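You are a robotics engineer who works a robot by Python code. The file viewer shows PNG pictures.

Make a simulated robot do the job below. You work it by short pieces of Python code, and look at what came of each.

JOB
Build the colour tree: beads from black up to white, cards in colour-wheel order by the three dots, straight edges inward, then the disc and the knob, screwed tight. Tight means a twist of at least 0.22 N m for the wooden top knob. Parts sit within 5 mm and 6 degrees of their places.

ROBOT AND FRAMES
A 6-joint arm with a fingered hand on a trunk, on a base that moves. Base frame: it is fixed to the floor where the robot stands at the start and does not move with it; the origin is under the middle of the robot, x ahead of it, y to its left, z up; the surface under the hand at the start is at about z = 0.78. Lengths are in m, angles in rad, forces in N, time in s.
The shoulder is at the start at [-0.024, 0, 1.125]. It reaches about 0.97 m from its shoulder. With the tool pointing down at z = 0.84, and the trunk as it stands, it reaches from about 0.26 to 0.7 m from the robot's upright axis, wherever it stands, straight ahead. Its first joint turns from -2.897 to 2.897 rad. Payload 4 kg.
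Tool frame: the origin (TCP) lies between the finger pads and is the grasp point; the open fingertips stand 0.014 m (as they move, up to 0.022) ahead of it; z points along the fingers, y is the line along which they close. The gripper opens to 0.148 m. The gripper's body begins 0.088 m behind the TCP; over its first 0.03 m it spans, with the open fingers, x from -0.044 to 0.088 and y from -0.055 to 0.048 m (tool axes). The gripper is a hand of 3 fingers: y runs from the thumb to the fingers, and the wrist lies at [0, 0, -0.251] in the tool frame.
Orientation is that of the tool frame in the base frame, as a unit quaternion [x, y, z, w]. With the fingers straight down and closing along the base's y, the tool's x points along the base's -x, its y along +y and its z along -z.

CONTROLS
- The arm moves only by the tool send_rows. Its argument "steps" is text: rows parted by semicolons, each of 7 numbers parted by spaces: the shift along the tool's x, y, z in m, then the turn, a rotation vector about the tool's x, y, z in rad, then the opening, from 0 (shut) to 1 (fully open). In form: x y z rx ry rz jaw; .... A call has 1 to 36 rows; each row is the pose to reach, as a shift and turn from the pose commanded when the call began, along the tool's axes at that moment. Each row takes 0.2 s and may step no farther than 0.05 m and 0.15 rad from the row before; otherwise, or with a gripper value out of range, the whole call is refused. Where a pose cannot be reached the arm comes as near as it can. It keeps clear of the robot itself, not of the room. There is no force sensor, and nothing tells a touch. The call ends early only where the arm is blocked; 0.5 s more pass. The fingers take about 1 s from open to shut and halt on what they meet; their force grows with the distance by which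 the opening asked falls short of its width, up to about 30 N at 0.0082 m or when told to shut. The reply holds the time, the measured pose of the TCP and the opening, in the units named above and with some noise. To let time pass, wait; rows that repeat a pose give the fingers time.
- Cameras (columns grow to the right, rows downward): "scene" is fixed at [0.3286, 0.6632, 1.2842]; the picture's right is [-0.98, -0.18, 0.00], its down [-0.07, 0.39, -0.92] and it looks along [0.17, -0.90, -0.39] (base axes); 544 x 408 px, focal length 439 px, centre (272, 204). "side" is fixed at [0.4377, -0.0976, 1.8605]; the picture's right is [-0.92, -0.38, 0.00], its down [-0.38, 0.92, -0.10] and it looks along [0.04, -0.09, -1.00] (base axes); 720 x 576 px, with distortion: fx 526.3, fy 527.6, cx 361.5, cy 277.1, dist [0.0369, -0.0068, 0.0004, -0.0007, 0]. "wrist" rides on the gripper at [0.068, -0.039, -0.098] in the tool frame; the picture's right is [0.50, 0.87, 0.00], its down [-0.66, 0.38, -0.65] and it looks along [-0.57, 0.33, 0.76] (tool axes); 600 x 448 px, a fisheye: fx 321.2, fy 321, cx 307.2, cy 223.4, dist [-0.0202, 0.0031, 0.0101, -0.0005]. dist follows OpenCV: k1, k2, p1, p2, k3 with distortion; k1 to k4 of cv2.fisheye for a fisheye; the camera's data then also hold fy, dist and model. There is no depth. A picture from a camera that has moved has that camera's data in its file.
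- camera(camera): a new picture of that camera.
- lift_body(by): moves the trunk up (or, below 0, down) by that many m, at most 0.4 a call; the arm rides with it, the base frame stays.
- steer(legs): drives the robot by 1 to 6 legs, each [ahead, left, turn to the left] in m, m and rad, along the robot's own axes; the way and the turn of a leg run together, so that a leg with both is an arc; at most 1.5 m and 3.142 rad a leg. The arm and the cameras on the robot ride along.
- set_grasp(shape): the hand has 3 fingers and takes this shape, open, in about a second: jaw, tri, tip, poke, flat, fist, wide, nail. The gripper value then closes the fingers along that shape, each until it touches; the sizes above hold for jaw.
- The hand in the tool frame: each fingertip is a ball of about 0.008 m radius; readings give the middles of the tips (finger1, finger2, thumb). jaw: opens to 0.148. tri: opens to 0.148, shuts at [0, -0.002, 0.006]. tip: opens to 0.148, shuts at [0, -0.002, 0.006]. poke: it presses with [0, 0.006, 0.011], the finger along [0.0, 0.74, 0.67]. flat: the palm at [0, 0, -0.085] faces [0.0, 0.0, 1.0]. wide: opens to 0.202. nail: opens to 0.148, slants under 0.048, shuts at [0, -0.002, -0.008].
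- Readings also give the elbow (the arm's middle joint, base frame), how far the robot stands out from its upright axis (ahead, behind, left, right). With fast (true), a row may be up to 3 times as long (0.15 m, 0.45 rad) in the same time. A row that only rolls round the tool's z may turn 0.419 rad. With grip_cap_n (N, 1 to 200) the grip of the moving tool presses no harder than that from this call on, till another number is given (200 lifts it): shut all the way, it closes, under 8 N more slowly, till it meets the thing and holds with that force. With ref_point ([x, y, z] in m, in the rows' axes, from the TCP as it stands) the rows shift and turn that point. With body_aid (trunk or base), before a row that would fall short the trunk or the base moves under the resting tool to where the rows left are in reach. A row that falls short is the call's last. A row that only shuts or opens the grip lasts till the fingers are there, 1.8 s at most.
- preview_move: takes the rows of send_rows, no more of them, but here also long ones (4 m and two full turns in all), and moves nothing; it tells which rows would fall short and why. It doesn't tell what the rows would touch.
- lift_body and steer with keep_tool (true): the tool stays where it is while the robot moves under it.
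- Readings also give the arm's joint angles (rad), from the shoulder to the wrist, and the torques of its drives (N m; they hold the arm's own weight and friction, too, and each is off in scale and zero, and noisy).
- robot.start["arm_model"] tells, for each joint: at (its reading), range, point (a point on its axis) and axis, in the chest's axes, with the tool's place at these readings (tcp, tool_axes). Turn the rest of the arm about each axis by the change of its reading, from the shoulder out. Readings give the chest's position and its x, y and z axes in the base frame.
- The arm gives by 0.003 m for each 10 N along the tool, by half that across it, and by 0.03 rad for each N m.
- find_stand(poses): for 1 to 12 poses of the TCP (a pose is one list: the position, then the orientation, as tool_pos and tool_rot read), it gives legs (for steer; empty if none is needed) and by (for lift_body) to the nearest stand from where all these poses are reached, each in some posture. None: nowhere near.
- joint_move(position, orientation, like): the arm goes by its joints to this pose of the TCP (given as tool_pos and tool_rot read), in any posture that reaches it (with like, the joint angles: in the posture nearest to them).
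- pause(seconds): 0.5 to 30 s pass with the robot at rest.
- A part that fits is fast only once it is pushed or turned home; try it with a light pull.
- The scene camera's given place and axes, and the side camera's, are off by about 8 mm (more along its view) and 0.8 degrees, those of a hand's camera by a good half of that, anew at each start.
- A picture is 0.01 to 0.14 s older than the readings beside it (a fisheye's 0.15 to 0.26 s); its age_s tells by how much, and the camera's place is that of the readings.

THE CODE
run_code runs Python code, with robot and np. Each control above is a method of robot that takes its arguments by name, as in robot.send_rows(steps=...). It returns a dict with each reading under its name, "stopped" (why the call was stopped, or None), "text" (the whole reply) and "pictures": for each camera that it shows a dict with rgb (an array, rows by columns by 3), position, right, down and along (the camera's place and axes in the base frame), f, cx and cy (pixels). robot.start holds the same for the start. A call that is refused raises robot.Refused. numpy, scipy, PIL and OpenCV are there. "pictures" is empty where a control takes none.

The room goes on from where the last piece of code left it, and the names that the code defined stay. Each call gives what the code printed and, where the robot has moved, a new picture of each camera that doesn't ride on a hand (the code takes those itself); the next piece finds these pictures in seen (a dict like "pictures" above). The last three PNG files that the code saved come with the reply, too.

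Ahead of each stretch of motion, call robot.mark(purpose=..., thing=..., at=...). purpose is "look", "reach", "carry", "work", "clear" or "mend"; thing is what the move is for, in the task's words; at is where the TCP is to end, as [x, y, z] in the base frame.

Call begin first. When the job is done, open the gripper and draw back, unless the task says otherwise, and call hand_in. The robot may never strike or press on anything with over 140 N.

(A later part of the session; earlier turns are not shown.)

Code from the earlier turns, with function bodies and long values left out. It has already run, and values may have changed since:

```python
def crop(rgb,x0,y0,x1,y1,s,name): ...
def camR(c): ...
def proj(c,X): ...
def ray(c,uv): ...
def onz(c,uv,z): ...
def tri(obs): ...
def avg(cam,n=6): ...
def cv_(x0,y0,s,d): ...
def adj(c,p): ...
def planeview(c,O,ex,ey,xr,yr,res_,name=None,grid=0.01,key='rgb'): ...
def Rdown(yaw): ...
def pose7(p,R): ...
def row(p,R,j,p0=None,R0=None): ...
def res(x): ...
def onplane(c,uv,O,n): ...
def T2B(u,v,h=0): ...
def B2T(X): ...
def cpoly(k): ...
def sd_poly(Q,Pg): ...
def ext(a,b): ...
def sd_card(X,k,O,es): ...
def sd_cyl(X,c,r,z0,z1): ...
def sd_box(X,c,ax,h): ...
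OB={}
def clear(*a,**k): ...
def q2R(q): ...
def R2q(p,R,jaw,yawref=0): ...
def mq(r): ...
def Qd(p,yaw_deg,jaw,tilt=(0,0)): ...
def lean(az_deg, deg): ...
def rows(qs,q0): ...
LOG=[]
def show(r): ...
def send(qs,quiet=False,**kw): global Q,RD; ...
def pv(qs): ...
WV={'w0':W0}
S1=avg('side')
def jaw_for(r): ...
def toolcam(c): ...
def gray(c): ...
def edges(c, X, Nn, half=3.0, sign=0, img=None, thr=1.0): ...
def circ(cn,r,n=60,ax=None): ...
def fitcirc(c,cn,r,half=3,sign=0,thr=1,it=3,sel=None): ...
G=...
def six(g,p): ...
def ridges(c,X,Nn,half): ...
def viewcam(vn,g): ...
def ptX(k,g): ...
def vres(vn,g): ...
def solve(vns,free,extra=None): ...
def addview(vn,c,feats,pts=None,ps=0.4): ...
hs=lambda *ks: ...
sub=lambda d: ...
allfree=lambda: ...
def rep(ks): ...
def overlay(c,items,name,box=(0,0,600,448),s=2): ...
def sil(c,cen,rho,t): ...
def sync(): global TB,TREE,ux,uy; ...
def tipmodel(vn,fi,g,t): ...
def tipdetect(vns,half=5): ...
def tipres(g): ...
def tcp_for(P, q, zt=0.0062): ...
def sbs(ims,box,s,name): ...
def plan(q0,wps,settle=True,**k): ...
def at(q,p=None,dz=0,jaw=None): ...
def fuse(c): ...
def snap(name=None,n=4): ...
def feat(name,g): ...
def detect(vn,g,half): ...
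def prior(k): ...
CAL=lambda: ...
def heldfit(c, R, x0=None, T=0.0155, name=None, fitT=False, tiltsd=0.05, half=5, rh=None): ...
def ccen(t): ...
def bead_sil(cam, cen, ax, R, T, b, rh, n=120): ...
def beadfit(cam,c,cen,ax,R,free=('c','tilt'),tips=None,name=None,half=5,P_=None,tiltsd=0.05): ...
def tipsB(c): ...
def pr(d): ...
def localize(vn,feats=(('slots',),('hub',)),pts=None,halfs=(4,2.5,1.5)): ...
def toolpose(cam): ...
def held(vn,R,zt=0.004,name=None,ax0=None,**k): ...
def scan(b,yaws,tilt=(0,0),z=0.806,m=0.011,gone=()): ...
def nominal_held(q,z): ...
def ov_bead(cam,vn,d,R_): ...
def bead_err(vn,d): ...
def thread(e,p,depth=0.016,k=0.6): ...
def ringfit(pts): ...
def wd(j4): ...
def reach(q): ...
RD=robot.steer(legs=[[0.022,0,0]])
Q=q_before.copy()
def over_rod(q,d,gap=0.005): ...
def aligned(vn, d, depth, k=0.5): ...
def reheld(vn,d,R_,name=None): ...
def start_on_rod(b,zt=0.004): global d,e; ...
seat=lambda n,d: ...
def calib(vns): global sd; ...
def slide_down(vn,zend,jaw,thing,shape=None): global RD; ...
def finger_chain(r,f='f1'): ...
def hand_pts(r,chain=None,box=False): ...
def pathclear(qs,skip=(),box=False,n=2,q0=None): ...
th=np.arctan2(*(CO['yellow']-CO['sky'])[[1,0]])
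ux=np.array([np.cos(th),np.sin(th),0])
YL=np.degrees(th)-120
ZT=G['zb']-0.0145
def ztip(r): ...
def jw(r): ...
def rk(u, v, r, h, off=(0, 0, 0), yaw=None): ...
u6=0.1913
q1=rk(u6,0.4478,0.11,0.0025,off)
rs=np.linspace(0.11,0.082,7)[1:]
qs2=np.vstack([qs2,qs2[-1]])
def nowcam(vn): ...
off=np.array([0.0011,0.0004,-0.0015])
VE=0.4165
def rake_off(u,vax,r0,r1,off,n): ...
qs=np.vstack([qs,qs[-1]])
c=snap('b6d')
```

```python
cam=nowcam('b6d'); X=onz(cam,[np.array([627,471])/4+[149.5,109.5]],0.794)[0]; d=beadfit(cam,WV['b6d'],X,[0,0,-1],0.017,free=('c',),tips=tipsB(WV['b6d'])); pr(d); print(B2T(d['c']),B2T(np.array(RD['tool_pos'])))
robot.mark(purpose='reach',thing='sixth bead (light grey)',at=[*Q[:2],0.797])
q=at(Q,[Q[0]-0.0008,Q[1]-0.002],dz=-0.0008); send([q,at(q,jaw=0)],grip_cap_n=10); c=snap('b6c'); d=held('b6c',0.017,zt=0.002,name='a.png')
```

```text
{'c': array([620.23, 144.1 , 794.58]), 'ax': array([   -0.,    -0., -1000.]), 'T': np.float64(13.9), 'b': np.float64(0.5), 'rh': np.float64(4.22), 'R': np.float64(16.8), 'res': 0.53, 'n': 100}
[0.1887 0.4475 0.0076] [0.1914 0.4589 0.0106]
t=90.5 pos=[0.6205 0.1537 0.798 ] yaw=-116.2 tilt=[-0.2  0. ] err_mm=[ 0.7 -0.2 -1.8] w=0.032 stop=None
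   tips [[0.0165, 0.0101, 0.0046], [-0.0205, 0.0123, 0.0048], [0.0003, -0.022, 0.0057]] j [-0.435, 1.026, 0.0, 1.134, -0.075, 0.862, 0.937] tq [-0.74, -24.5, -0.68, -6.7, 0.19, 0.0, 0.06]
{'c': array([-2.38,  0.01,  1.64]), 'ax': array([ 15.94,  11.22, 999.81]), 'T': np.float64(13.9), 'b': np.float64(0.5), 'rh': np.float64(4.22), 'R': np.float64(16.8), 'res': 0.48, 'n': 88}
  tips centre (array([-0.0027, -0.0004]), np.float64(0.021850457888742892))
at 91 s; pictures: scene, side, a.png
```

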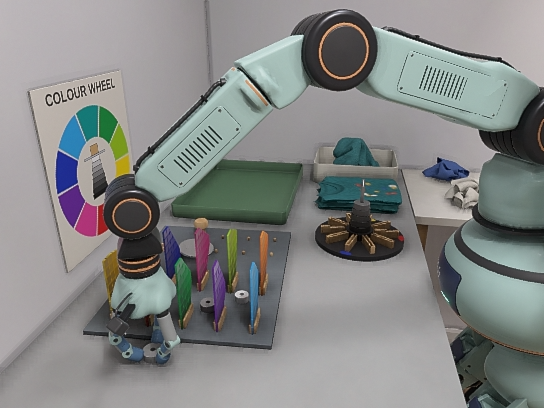

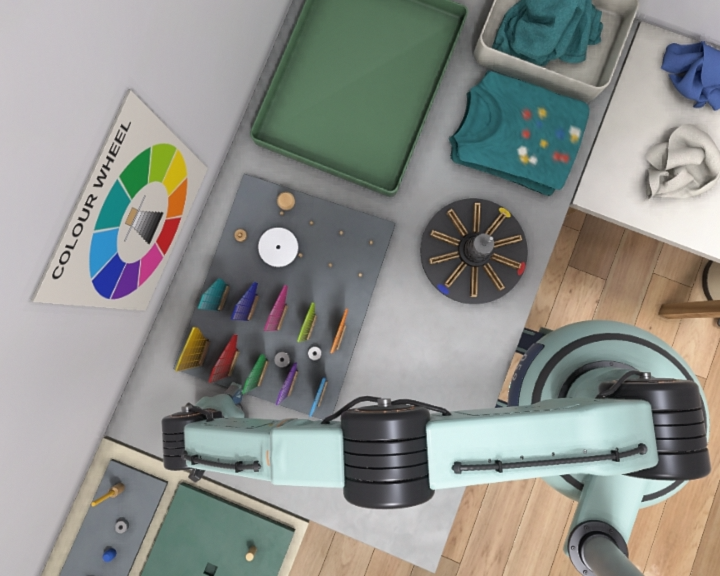

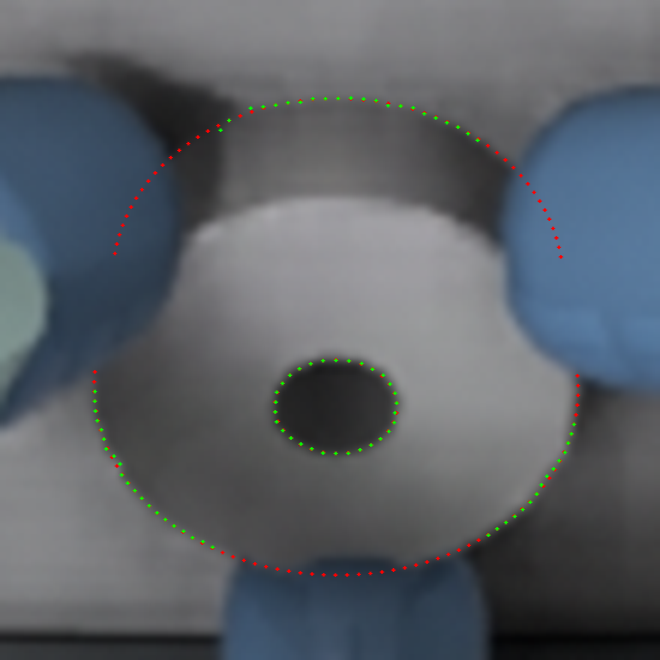

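```python
robot.mark(purpose='carry',thing='sixth bead (light grey)',at=[0.293,-0.321,0.896]); OB.pop('b6'); OFF=np.array([0.0006,0.0012,0.0])
d['ax']=np.array([0,0,1.]); d['c'][2]-=0.001; t=over_rod(Q,d)
qs=plan(Q,[at(Q,[Q[0],Q[1],0.975]),at(t,[0.33,-0.27,0.982]),at(t,dz=0.022),t],vs=[0.18,0.21,0.15,0.05],blend=[0.04,0.04,0.018])
qq=qs.copy(); qq[:,6]=jw(0.023); q0=Q.copy(); q0[6]=jw(0.023); pc=pathclear(qq,q0=q0); print(len(qs),pc,pv(qs)); assert pc[0][0]>2
send(qs); start_on_rod('b6',zt=0.001)
```

```text
23 [(12.5, 'rod', 'f2'), (18.9, 'green', 'f2'), (23.3, 'red', 'f2'), (42.8, 'purple', 'th')] every row is in reach
t=95.6 pos=[ 0.2924 -0.3185  0.9573] yaw=-116.2 tilt=[-0.2  0. ] err_mm=[-0.7  3.1 -0.1] w=0.0001 stop=None
   tips [[0.0051, 0.0037, 0.0071], [-0.0063, 0.0037, 0.0073], [0.0007, -0.0068, 0.005]] j [0.689, 0.103, 0.0, 2.395, 0.161, 0.546, -0.367] tq [0.99, -11.3, -0.66, -4.91, 0.11, 0.08, 0.14]
loc b6u 189 0.17 [ 0.63  0.27 -0.46  0.61 -1.5   0.47]
{'c': array([-1.65,  0.04,  3.95]), 'ax': array([ 25.01, -72.09, 997.08]), 'T': np.float64(13.9), 'b': np.float64(0.5), 'rh': np.float64(4.22), 'R': np.float64(16.8), 'res': 1.86, 'n': 62}
  tips centre (array([-0.0006, -0.0001]), np.float64(0.006841316475000342))
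rod-bottom mm [ 0.72 -3.76 -1.05] bead tilt deg [-2.98  3.01] tool [ 0.2934 -0.318   0.9567] tool-cmd [ 0.26  3.59 -0.68]
Traceback (most recent call last):
  File "code72", line 6, in <module>
    send(qs); start_on_rod('b6',zt=0.001)
              ~~~~~~~~~~~~^^^^^^^^^^^^^^^
  File "code59", line 6, in start_on_rod
    if np.hypot(*e[:2])>0.005 or d['n']<70 or d['res']>1.6 or np.hypot(*ax[:2])>0.09: raise RuntimeError('look first')
                                                                                      ^^^^^^^^^^^^^^^^^^^^^^^^^^^^^^^^
RuntimeError: look first
at 96 s; pictures: scene, side, a.png
```

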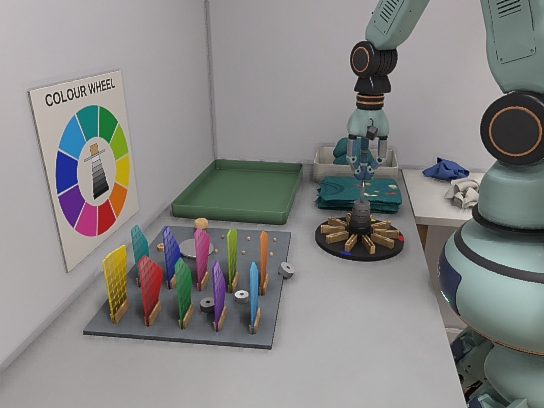

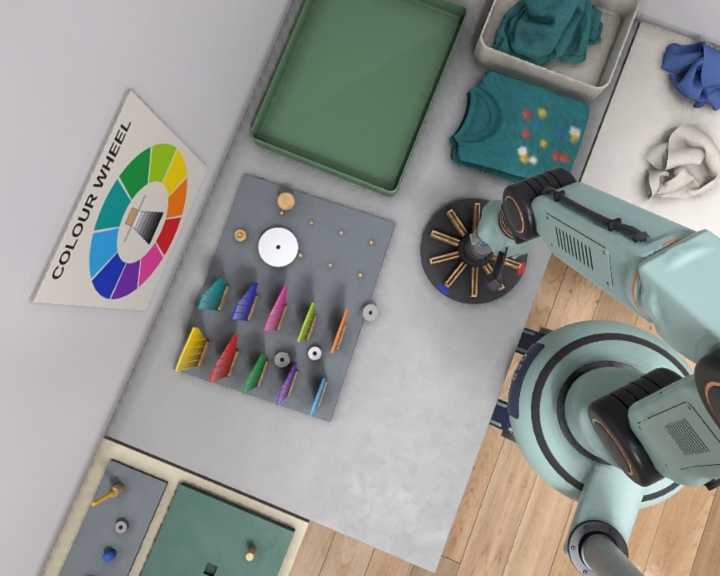

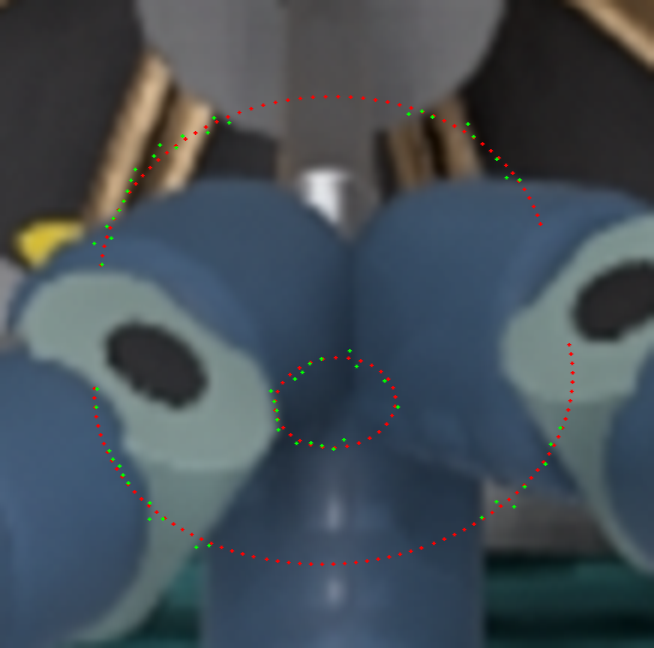

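```python
S12=avg('side'); C12=avg('scene'); Sa=viewcam('S1',G); Ca=viewcam('C1',G)
sbs([S1['rgb'],S12['rgb']],(165,265,395,425),3.3,'a.png'); crop(C12['rgb'],255,235,315,305,14,'b.png'); crop(S12['rgb'],335,285,395,345,14,'c.png')
for q,r in LOG[-4:]: print(r['time'],r['grip_width'],r['fingertips'])
```

```text
83.1 0.1479 [[0.0692, 0.0397, 0.008], [-0.0694, 0.0402, 0.0067], [-0.0005, -0.0832, 0.0063]]
88.9 0.0439 [[0.0216, 0.0125, 0.0027], [-0.0224, 0.013, 0.0031], [0.0004, -0.0237, 0.0048]]
90.5 0.032 [[0.0165, 0.0101, 0.0046], [-0.0205, 0.0123, 0.0048], [0.0003, -0.022, 0.0057]]
95.6 0.0001 [[0.0051, 0.0037, 0.0071], [-0.0063, 0.0037, 0.0073], [0.0007, -0.0068, 0.005]]
at 96 s; pictures: a.png, b.png, c.png
```

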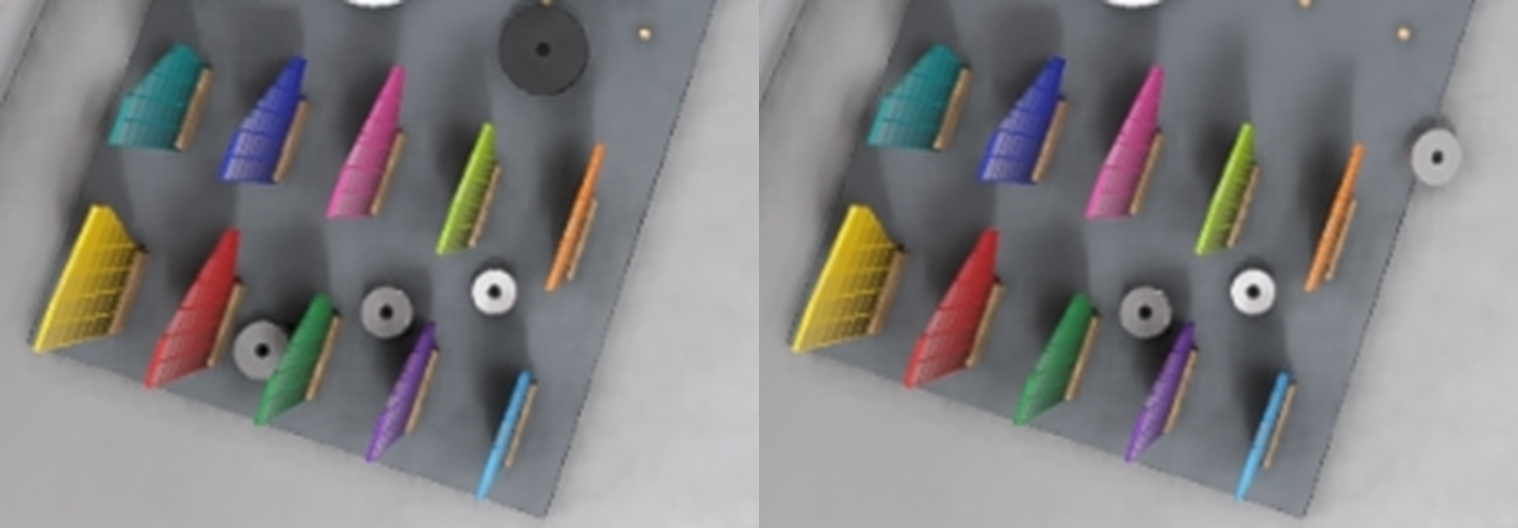

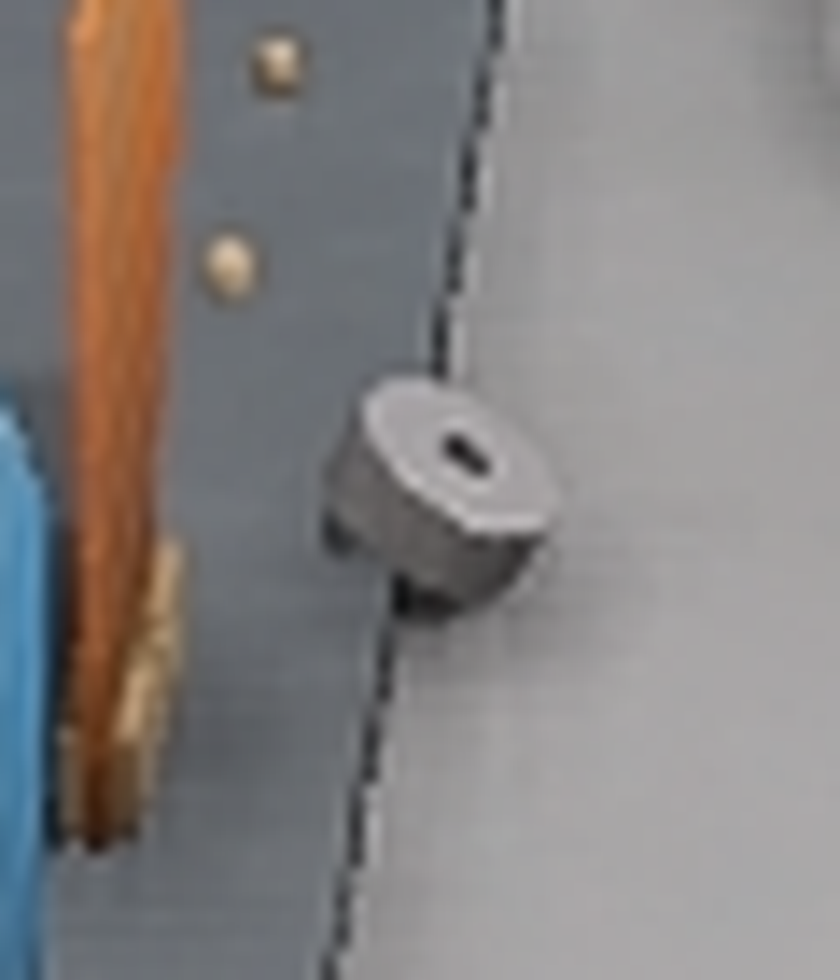

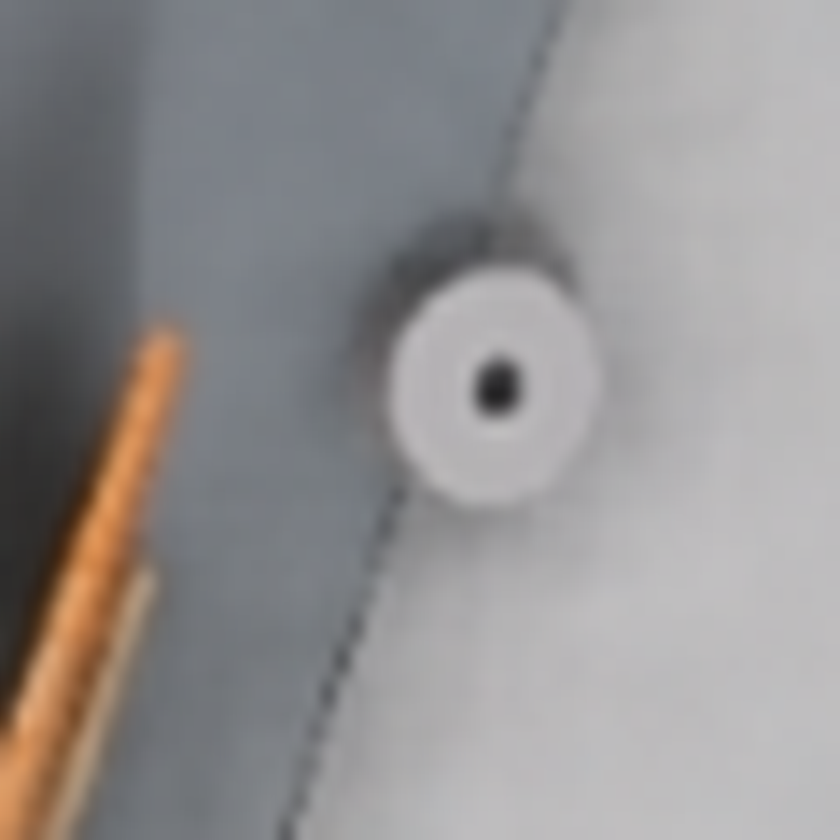

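```python
X,rs_=tri([(Sa,np.array([498,388])/14+[334.5,284.5]),(Ca,np.array([466,455])/14+[254.5,234.5])]); print(X,rs_,B2T(X))
tl=np.radians(27); ax6=ux*np.sin(tl)+np.array([0,0,-np.cos(tl)])
it=lambda cam:[(proj(cam,bead_sil(cam,X,ax6,0.017,0.014,0.0005,0.0042,40)[0]),(255,0,0))]
overlay(C12,it(Ca),'a.png',(270,252,305,288),22); overlay(S12,it(Sa),'b.png',(353,295,388,330),22)
YN=np.degrees(th)-30   # finger 2 points along +u, over the tray
g=Qd([0,0,0],YN,jw(0.032),lean(180+np.degrees(th),27)); g[:3]=X+ax6*0.005-q2R(g)[:,2]*0.0055
hv=g.copy(); hv[:3]-=q2R(g)[:,2]*0.045
print(g,clear(g[:3],q2R(g),0.032),reach(g))
qs=plan(Q,[Qd([0.31,-0.30,0.975],-105,0.1),at(hv,[0.39,-0.16,0.91]),hv],vs=[0.15,0.21,0.15],blend=[0.02,0.05]); print(len(qs),pathclear(qs),pv(qs))
```

```text
[ 0.4403 -0.1273  0.7997] [array([0.03, 0.01]), array([-0.03, -0.  ])] [-0.0092  0.1889  0.0127]
[ 0.44   -0.1273  0.8002 -0.4558  0.0319 -0.4702  0.2353] [(2.4, 'orange', 'f2'), (26.7, 'h_orange', 'f2'), (53.0, 'peg1', 'th')] 0.30642442170555245
18 [(4.8, 'rod', 'f2'), (18.6, 'orange', 'f2'), (53.1, 'h_orange', 'f2'), (107.1, 'peg1', 'f2')] would fall short: row 10, 11, 12, 13, 14, 15, 16, 17, 18 (row 10: joint 3 at its end (1 is at the shoulder); short by 0.013 m and 0.105 rad; the last pose is in reach with the trunk moved by -0.05 m; with body_aid the robot looks for a place from which the rows are in reach)
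at 96 s; pictures: scene, side, a.png, b.png
```

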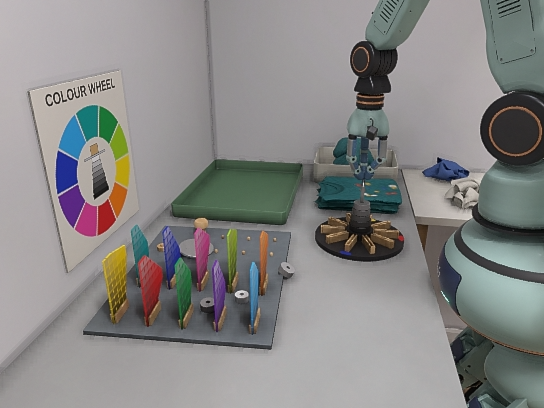

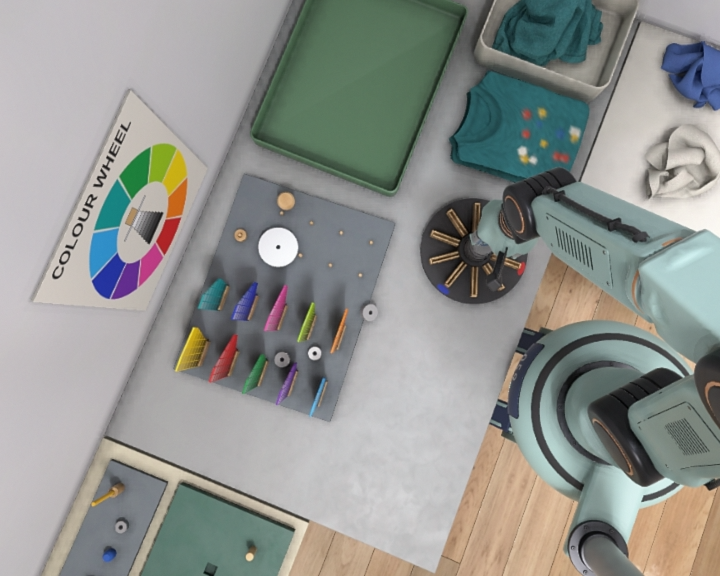

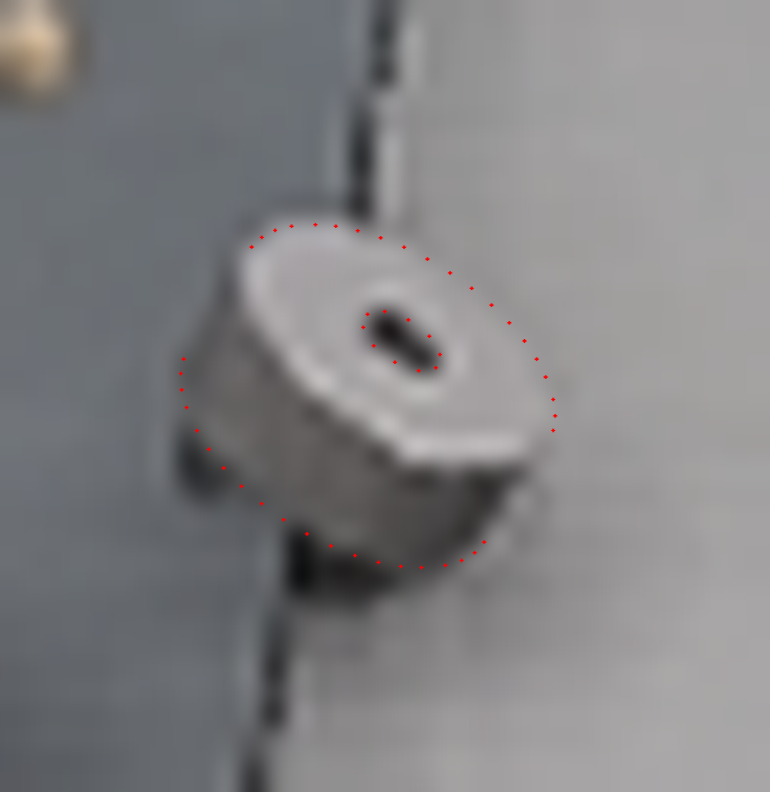

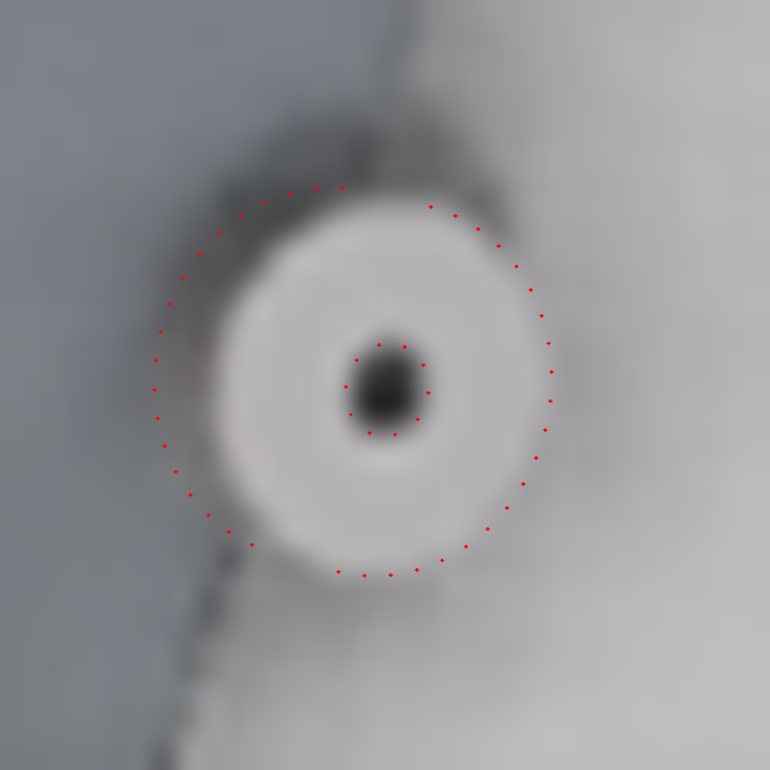

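```python
X6=X.copy(); rr=0.031
for yd in (-10,-13):
  for tl_ in (24,26):
    g=Qd([0,0,0],YN+yd,jw(rr),lean(180+np.degrees(th),tl_)); g[:3]=X6+ax6*0.005-q2R(g)[:,2]*0.0055
    hv=at(g,[g[0]-0.004,g[1]-0.002],dz=0.035); mid=at(hv,[0.41,-0.17,0.92]); mid[4:6]*=0.45
    qs=plan(Q,[Qd([0.31,-0.305,0.972],-110,0.05),mid,hv],vs=[0.15,0.21,0.15],blend=[0.02,0.04])
    print(yd,tl_,clear(g[:3],q2R(g),rr,n=1),len(qs),pathclear(qs)[:2],round(min(reach(q) for q in qs),3),pv(np.vstack([qs,at(hv,dz=-0.02),g]))[:60],[round(t[2],4) for t in g[:3]+np.array([[0.866*.025,.0125,.0055],[-.866*.025,.0125,.0055],[0,-.025,.0055]])@q2R(g).T])
```

```text
-10 24 [(7.0, 'orange', 'f2')] 17 [(5.3, 'rod', 'f2'), (7.7, 'orange', 'f2')] 0.303 would fall short: row 13, 14, 15, 16, 17, 18, 19 (row 13: th [np.float64(0.7918), np.float64(0.8053), np.float64(0.7887)]
-10 26 [(8.2, 'orange', 'f2')] 17 [(5.3, 'rod', 'f2'), (8.6, 'orange', 'f2')] 0.296 would fall short: row 13, 14, 15, 16, 17, 18, 19 (row 13: th [np.float64(0.7915), np.float64(0.806), np.float64(0.7882)]
-13 24 [(9.8, 'orange', 'f2')] 16 [(5.3, 'rod', 'f2'), (9.8, 'orange', 'f2')] 0.303 would fall short: row 13, 14, 15, 16, 17, 18 (row 13: the ar [np.float64(0.7923), np.float64(0.8052), np.float64(0.7883)]
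-13 26 [(10.8, 'orange', 'f2')] 16 [(5.4, 'rod', 'f2'), (10.6, 'orange', 'f2')] 0.296 would fall short: row 12, 13, 14, 15, 16, 17, 18 (row 12: th [np.float64(0.7921), np.float64(0.8059), np.float64(0.7878)]
at 96 s; pictures: scene, side
```

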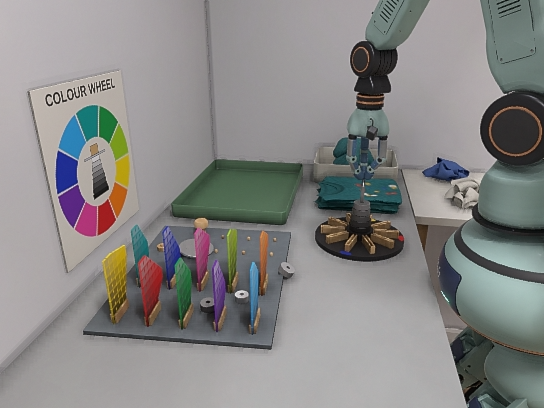

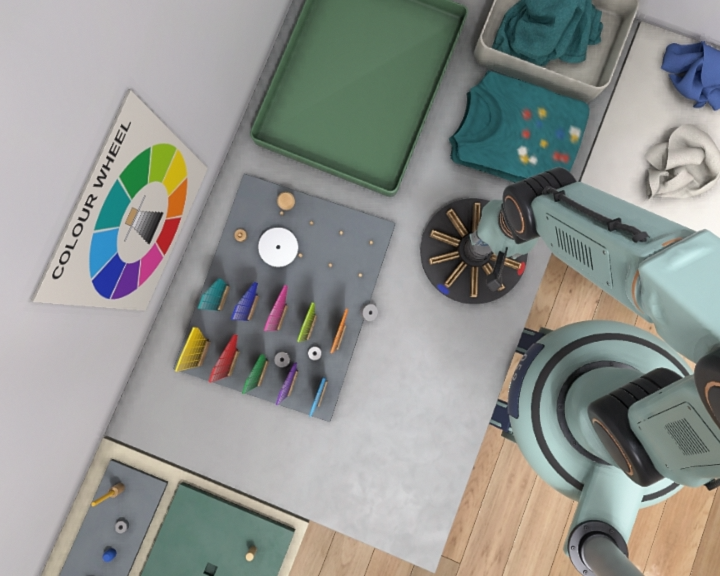

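```python
print(pv(np.vstack([qs,at(hv,dz=-0.02),g])))
for tl_ in (22,20,18,15):
    g=Qd([0,0,0],YN-13,jw(rr),lean(180+np.degrees(th),tl_)); g[:3]=X6+ax6*0.005-q2R(g)[:,2]*0.0055
    hv=at(g,[g[0]-0.004,g[1]-0.002],dz=0.035); mid=at(hv,[0.41,-0.17,0.92]); mid[4:6]*=0.45
    qs=plan(Q,[Qd([0.31,-0.305,0.972],-110,0.05),mid,hv],vs=[0.15,0.21,0.15],blend=[0.02,0.04])
    print(tl_,clear(g[:3],q2R(g),rr,n=1),pv(np.vstack([qs,at(hv,dz=-0.02),g]))[:200])
```

```text
would fall short: row 12, 13, 14, 15, 16, 17, 18 (row 12: the arm can't take that pose from this posture; short by 0.005 m and 0.017 rad; another posture of the arm reaches the last pose; with body_aid the robot looks for a place from which the rows are in reach)
22 [(8.9, 'orange', 'f2')] would fall short: row 13, 14, 15, 16, 17, 18 (row 13: the arm can't take that pose from this posture; short by 0.025 m and 0.052 rad; another posture of the arm reaches the last pose; with body_aid th
20 [(8.1, 'orange', 'f2')] would fall short: row 13, 14, 15, 16, 17, 18 (row 13: the arm can't take that pose from this posture; short by 0.016 m and 0.035 rad; another posture of the arm reaches the last pose; with body_aid th
18 [(7.6, 'orange', 'f2')] would fall short: row 13, 14, 15, 16, 17, 18 (row 13: the arm can't take that pose from this posture; short by 0.006 m and 0.017 rad; another posture of the arm reaches the last pose; with body_aid th
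15 [(7.1, 'orange', 'f2')] would fall short: row 14, 15, 16, 17, 18 (row 14: the arm can't take that pose from this posture; short by 0.016 m and 0.017 rad; another posture of the arm reaches the last pose; with body_aid the ro
at 96 s; pictures: scene, side
```

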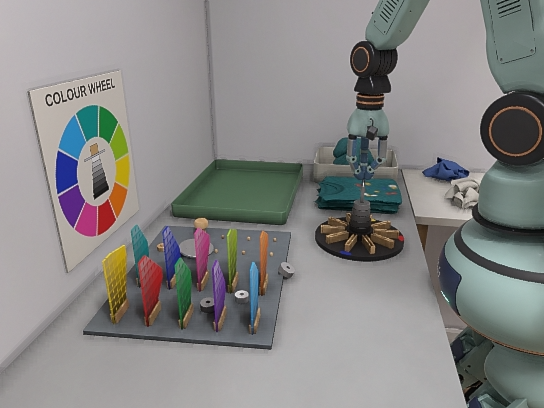

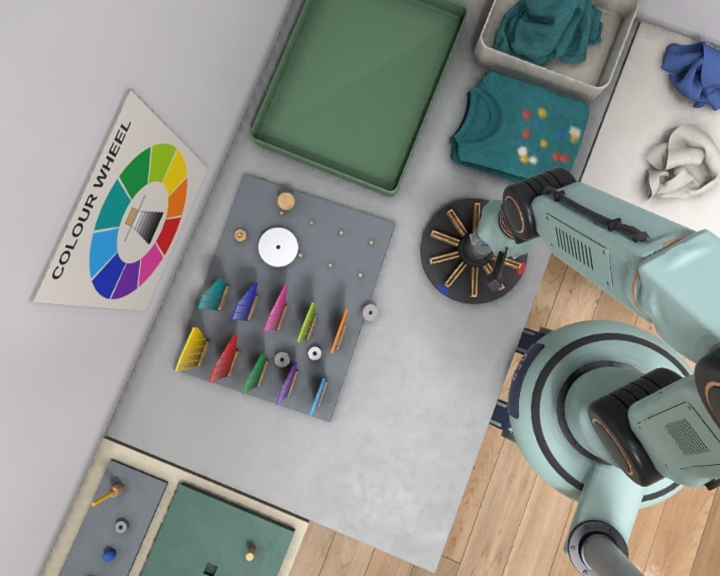

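```python
def rkp(P,yaw,r,h,off=(0,0,0)): return Qd(np.array([P[0],P[1],ZT+h+0.0105+ztip(r)])-np.array(off),yaw,jw(r))
cb=X6+ax6*0.007; off=np.array([0.0005,0.0008,-0.0003])
for da in (-10,-15,-20):
    a=th+np.radians(da); dr=np.array([np.cos(a),np.sin(a),0]); yaw=np.degrees(a)-30
    Pax=cb-dr*0.043; r0=0.043+0.033
    q1=rkp(Pax,yaw,r0,0.003,off); print(da,B2T(Pax).round(4),clear(q1[:3],q2R(q1),r0,n=2))
a=th+np.radians(-15); dr=np.array([np.cos(a),np.sin(a),0]); yaw=np.degrees(a)-30; Pax=cb-dr*0.043; r0=0.076
q1=rkp(Pax,yaw,r0,0.003,off)
qs=plan(Q,[Qd([0.31,-0.305,0.975],-110,0.05),at(q1,[q1[0]-0.01,q1[1]-0.02],dz=0.10,jaw=q1[6]*0.8),at(q1,dz=0.035),q1],vs=[0.15,0.21,0.15,0.07],blend=[0.02,0.04,0.02]); pc=pathclear(qs); print(len(qs),pc,pv(qs))
```

```text
-10 [-0.0484  0.1963  0.0065] [(12.1, 'orange', 'f2'), (32.3, 'h_orange', 'f2')]
-15 [-0.0476  0.2     0.0065] [(13.3, 'orange', 'f2'), (35.1, 'h_orange', 'f2')]
-20 [-0.0465  0.2036  0.0065] [(14.7, 'orange', 'f2'), (37.9, 'h_orange', 'f2')]
17 [(5.6, 'rod', 'f2'), (9.3, 'orange', 'f2'), (35.1, 'h_orange', 'f2'), (83.6, 'peg1', 'f2')] every row is in reach
at 96 s; pictures: scene, side
```

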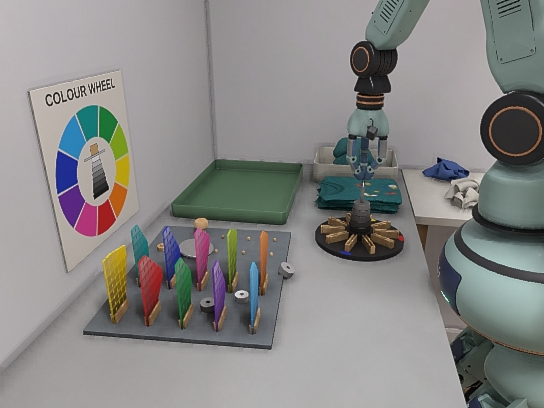

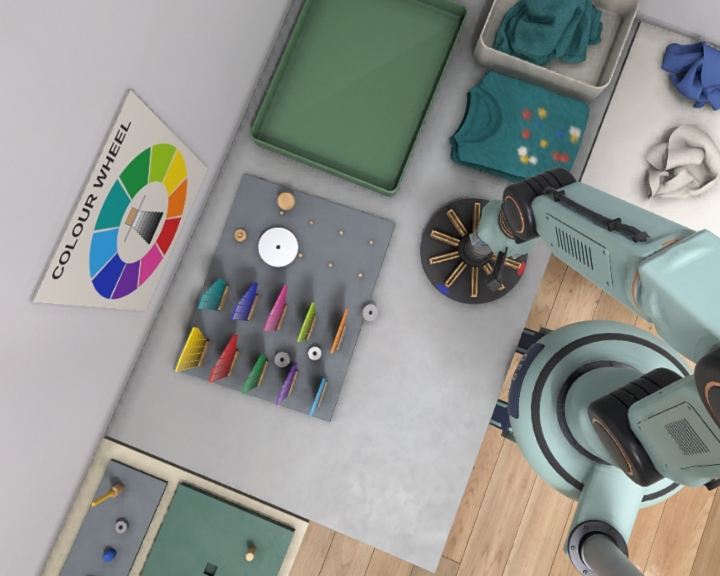

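```python
robot.mark(purpose='mend',thing='sixth bead (light grey), which slipped out',at=[*Pax[:2],0.795])
send(qs); c=snap('m1'); crop(c['rgb'],100,110,520,420,3,'a.png')
cam=nowcam('m1'); d=beadfit(cam,c,X6,ax6,0.017,tips=tipsB(c),name='b.png',half=7); pr(d); print(tipsB(c))
```

```text
t=99.2 pos=[ 0.4006 -0.1179  0.8075] yaw=-41.3 tilt=[-0.4 -0.1] err_mm=[-0.1  1.7 -0.4] w=0.1328 stop=None
   tips [[0.0648, 0.0381, 0.0057], [-0.0652, 0.0378, 0.0059], [0.0001, -0.0753, 0.0059]] j [-0.005, 0.548, 0.0, 2.286, -0.042, 0.175, -0.803] tq [0.89, -16.42, -0.33, -2.52, 0.27, -0.02, 0.03]
{'c': array([ 440.46, -126.53,  797.89]), 'ax': array([ 472.71,   38.91, -880.36]), 'T': np.float64(13.9), 'b': np.float64(0.5), 'rh': np.float64(4.22), 'R': np.float64(16.8), 'res': 0.66, 'n': 127}
[[ 0.3771 -0.0465  0.8013]
 [ 0.4745 -0.1326  0.8018]
 [ 0.3508 -0.1744  0.8019]]
at 99 s; pictures: scene, side, a.png, b.png
```

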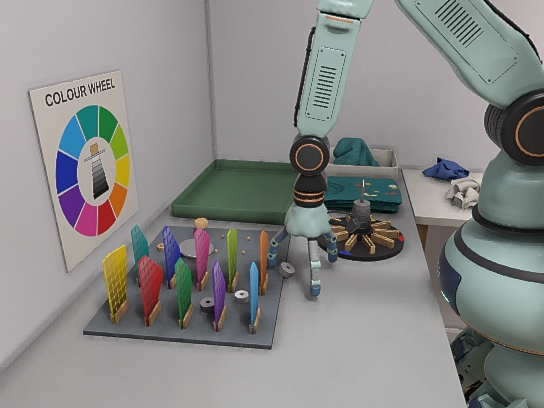

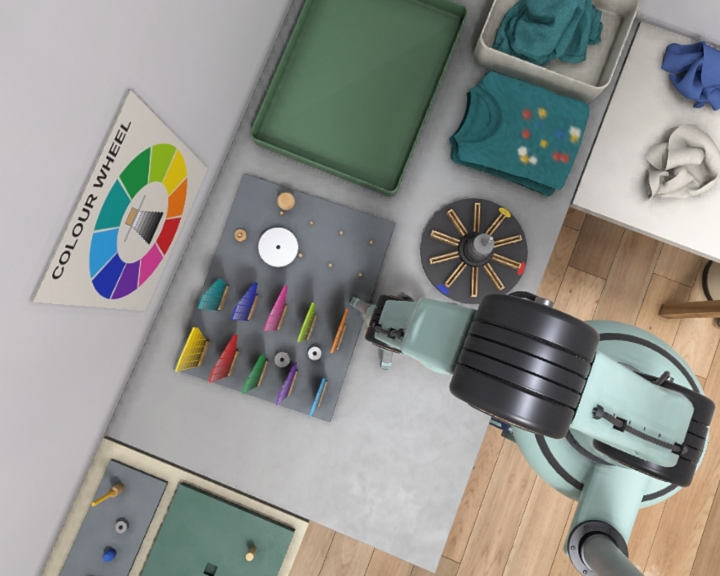

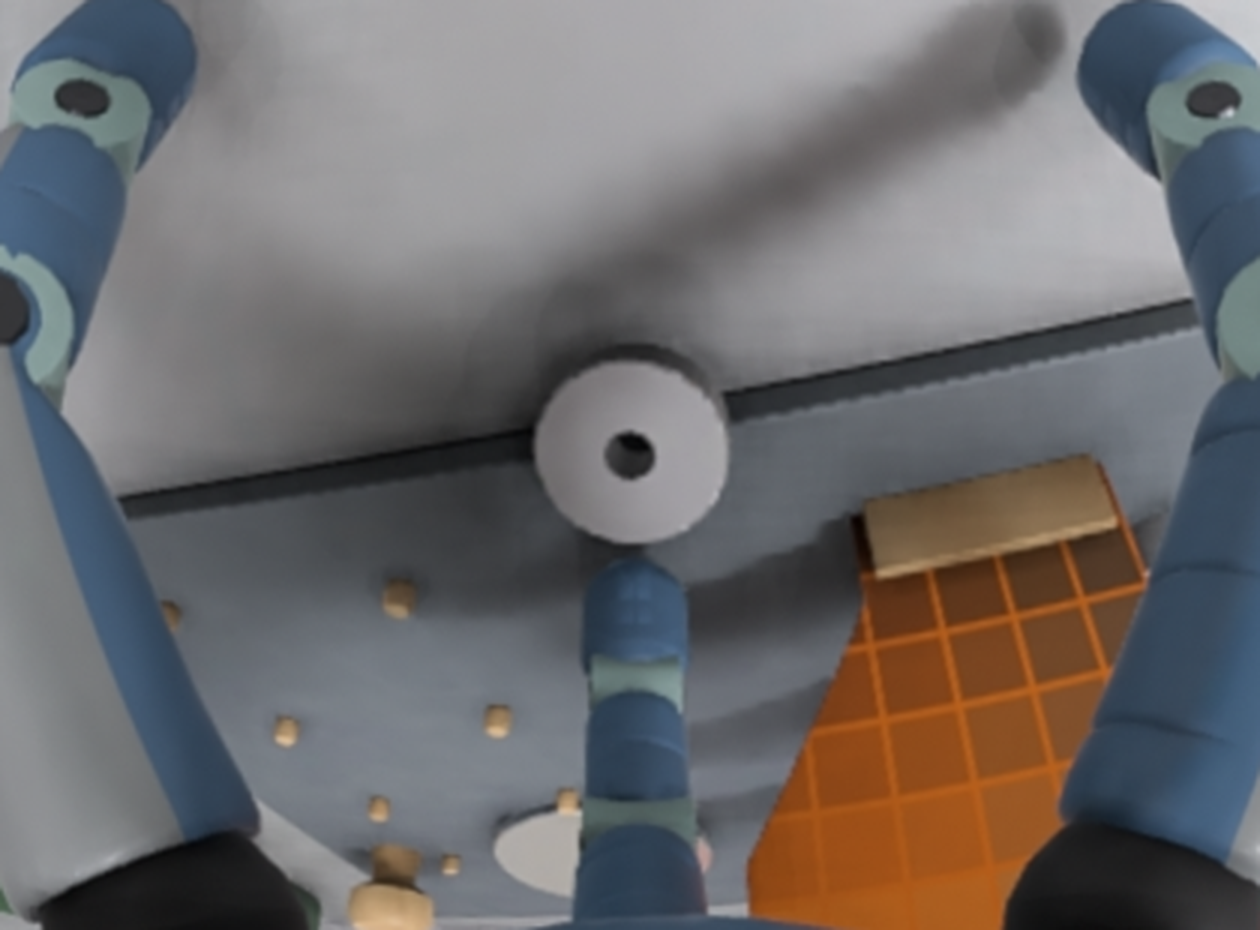

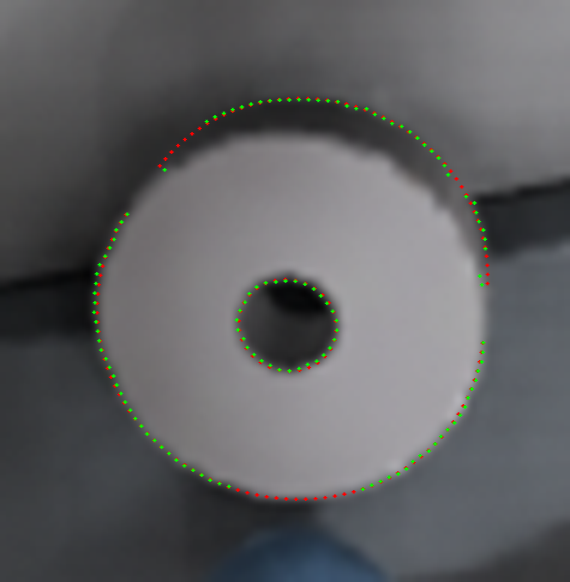

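```python
rs=np.linspace(0.076,0.031,11)[1:]; off=np.array([0.0,0.0012,-0.0004])
qs=np.array([rkp(Pax,yaw,r,np.interp(r,[0.031,0.036,0.047,0.076],[-0.0085,-0.0055,0.001,0.003]),off) for r in rs])
low=at(qs[-1]); low[2]=0.7928
qs=np.vstack([qs,(qs[-1]+low)/2,low,low])
send(qs); c=snap('m2'); crop(c['rgb'],150,110,470,378,4,'a.png')
cam=nowcam('m2'); C13=avg('scene'); crop(C13['rgb'],270,215,350,310,10,'b.png')
```

```text
t=103.9 pos=[ 0.4019 -0.1185  0.7944] yaw=-41.3 tilt=[-0.3 -0. ] err_mm=[0.7 1.5 1.6] w=0.0447 stop=None
   tips [[0.0262, 0.0136, 0.0051], [-0.0259, 0.015, 0.0063], [0.0, -0.0297, 0.0069]] j [-0.002, 0.59, 0.0, 2.269, -0.03, 0.148, -0.819] tq [1.21, -13.76, -0.51, -2.35, 0.06, -0.02, 0.11]
at 104 s; pictures: scene, side, a.png, b.png
```

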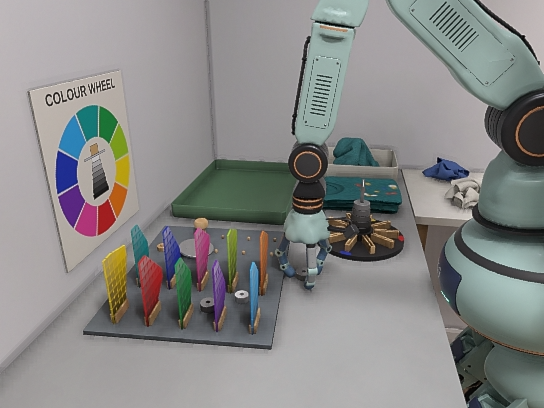

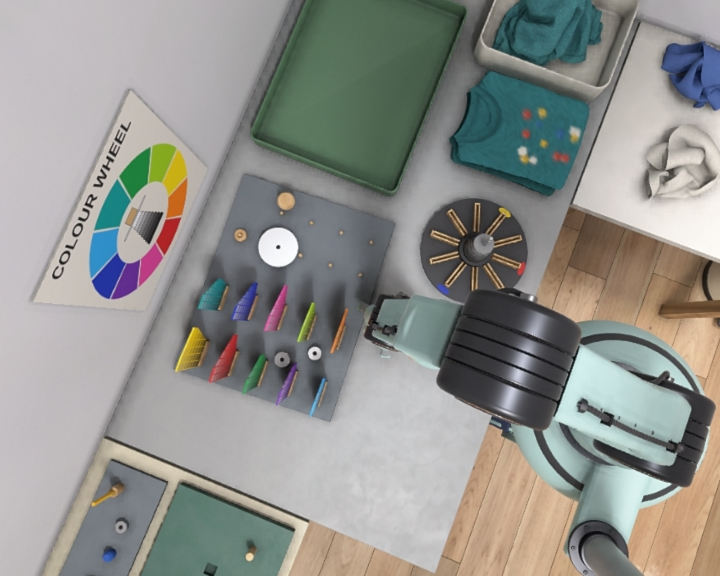

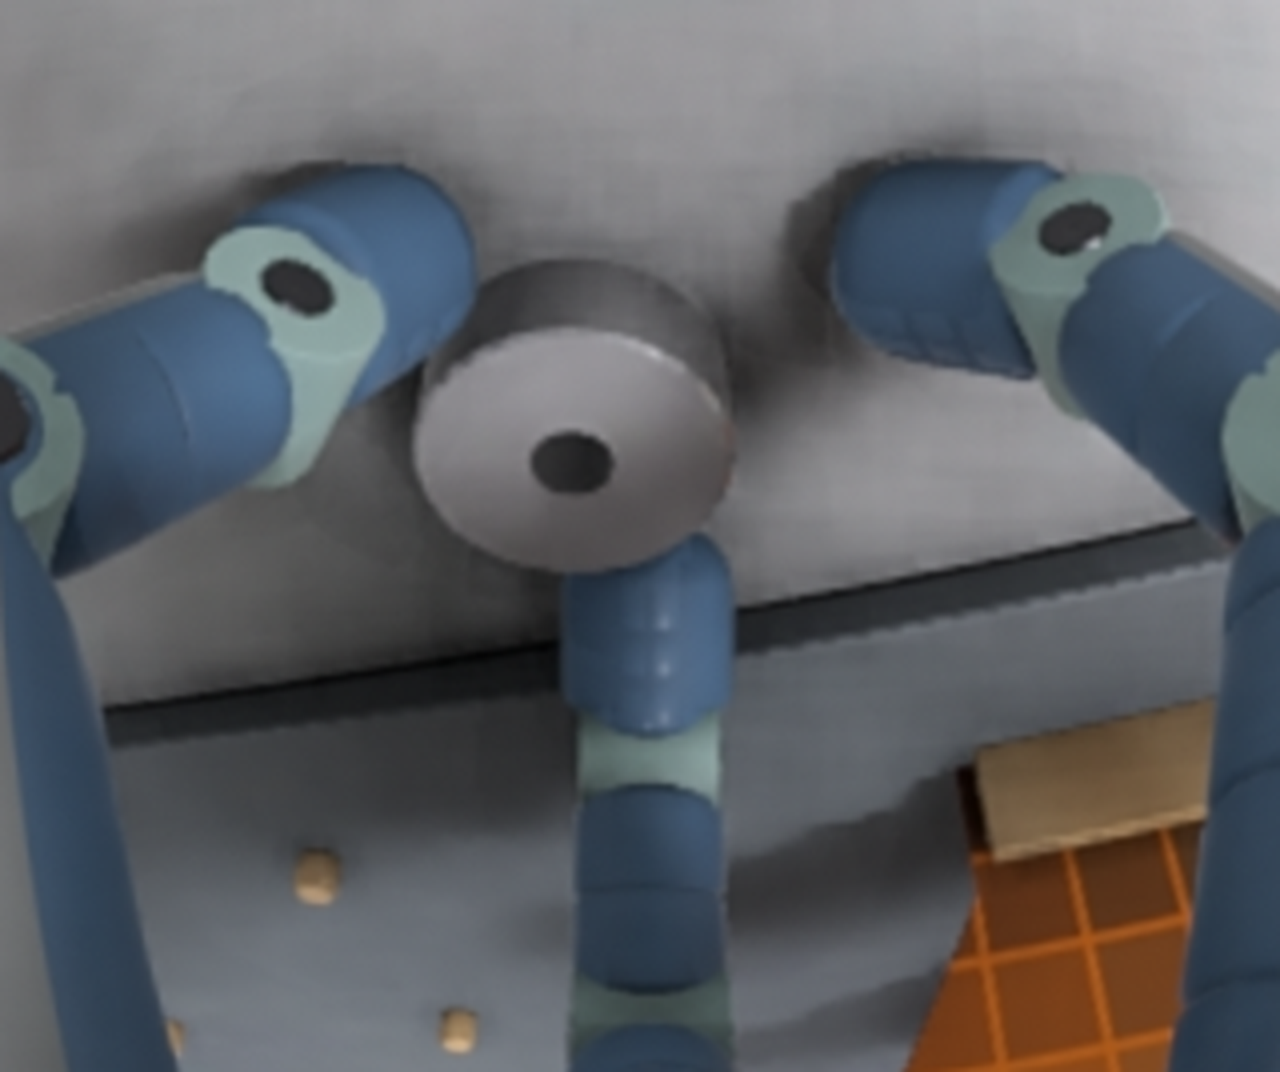

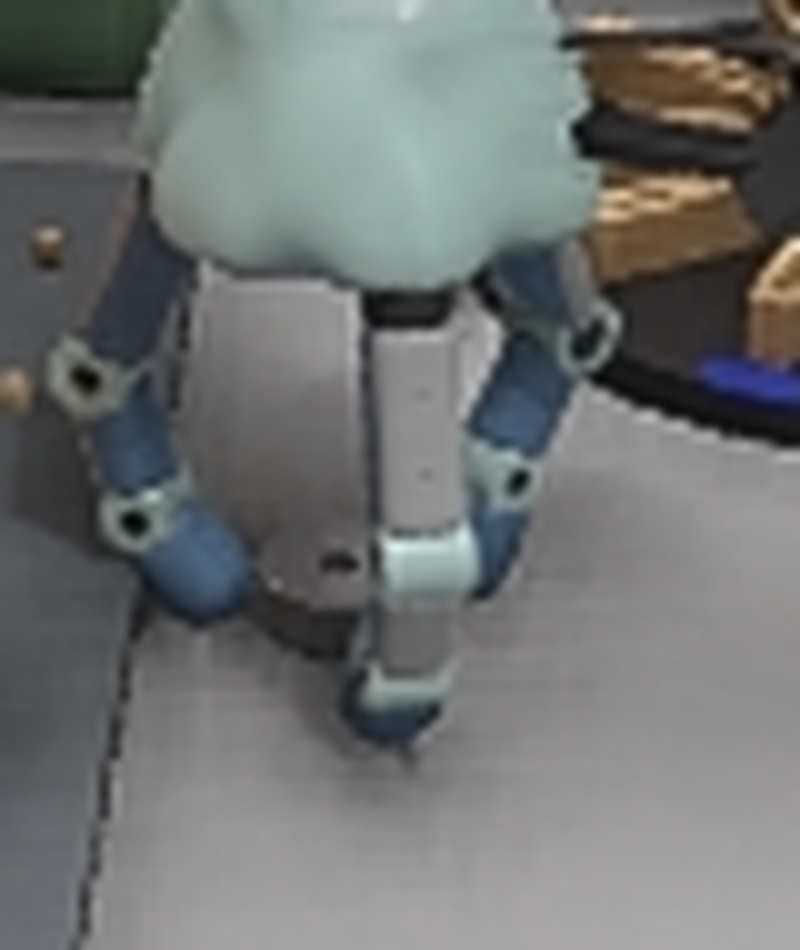

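```python
X=onz(cam,[np.array([572,462])/4+[149.5,109.5]],0.794)[0]; d=beadfit(cam,c,X,[0,0,-1],0.017,free=('c','tilt'),tips=tipsB(c)); pr(d)
p=np.array(RD['tool_pos']); print(B2T(d['c']),B2T(p),(d['c']-p)*1000,[B2T(t).round(4) for t in tipsB(c)])
```

```text
{'c': array([ 407.05, -127.59,  795.16]), 'ax': array([  11.14,    5.61, -999.92]), 'T': np.float64(13.9), 'b': np.float64(0.5), 'rh': np.float64(4.22), 'R': np.float64(16.8), 'res': 0.5, 'n': 106}
[-0.0424  0.1908  0.0081] [-0.0469  0.2002  0.0074] [ 5.1473 -9.0866  0.7572] [array([-0.0557,  0.2284,  0.0022]), array([-0.018 ,  0.1924,  0.0011]), array([-0.068 ,  0.1793,  0.0006])]
at 104 s; pictures: none, as the robot has not moved
```

```python
off=np.array([0.0006,0.0014,-0.0003]); tgt=d['c'][:2]-ux[:2]*0.0012-off[:2]
a=at(Q,[Q[0],Q[1],0.7968]); b=at(Q,[*((Q[:2]+tgt)/2),0.7975]); c_=at(Q,[*tgt,0.7968],jaw=jw(0.0275)); d_=at(c_,[*tgt,0.7955])
send([a,b,c_,d_,at(d_,jaw=0.0275/0.202)],grip_cap_n=12); c=snap('m3'); d=held('m3',0.017,zt=0.0,name='a.png')
```

```text
t=105.9 pos=[ 0.4048 -0.1282  0.7961] yaw=-41.3 tilt=[-0.3 -0. ] err_mm=[-0.5  0.9  0.6] w=0.0329 stop=None
   tips [[0.0181, 0.0109, 0.0046], [-0.019, 0.0112, 0.005], [0.0002, -0.0232, 0.0049]] j [0.024, 0.588, 0.0, 2.262, -0.003, 0.157, -0.871] tq [1.0, -16.19, -1.04, -2.43, 0.16, 0.03, 0.09]
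{'c': array([-0.89, -0.61, -1.18]), 'ax': array([ 14.62,   8.25, 999.86]), 'T': np.float64(13.9), 'b': np.float64(0.5), 'rh': np.float64(4.22), 'R': np.float64(16.8), 'res': 0.5, 'n': 89}
  tips centre (array([-0.0005, -0.0011]), np.float64(0.02215332528240693))
at 106 s; pictures: scene, side, a.png
```

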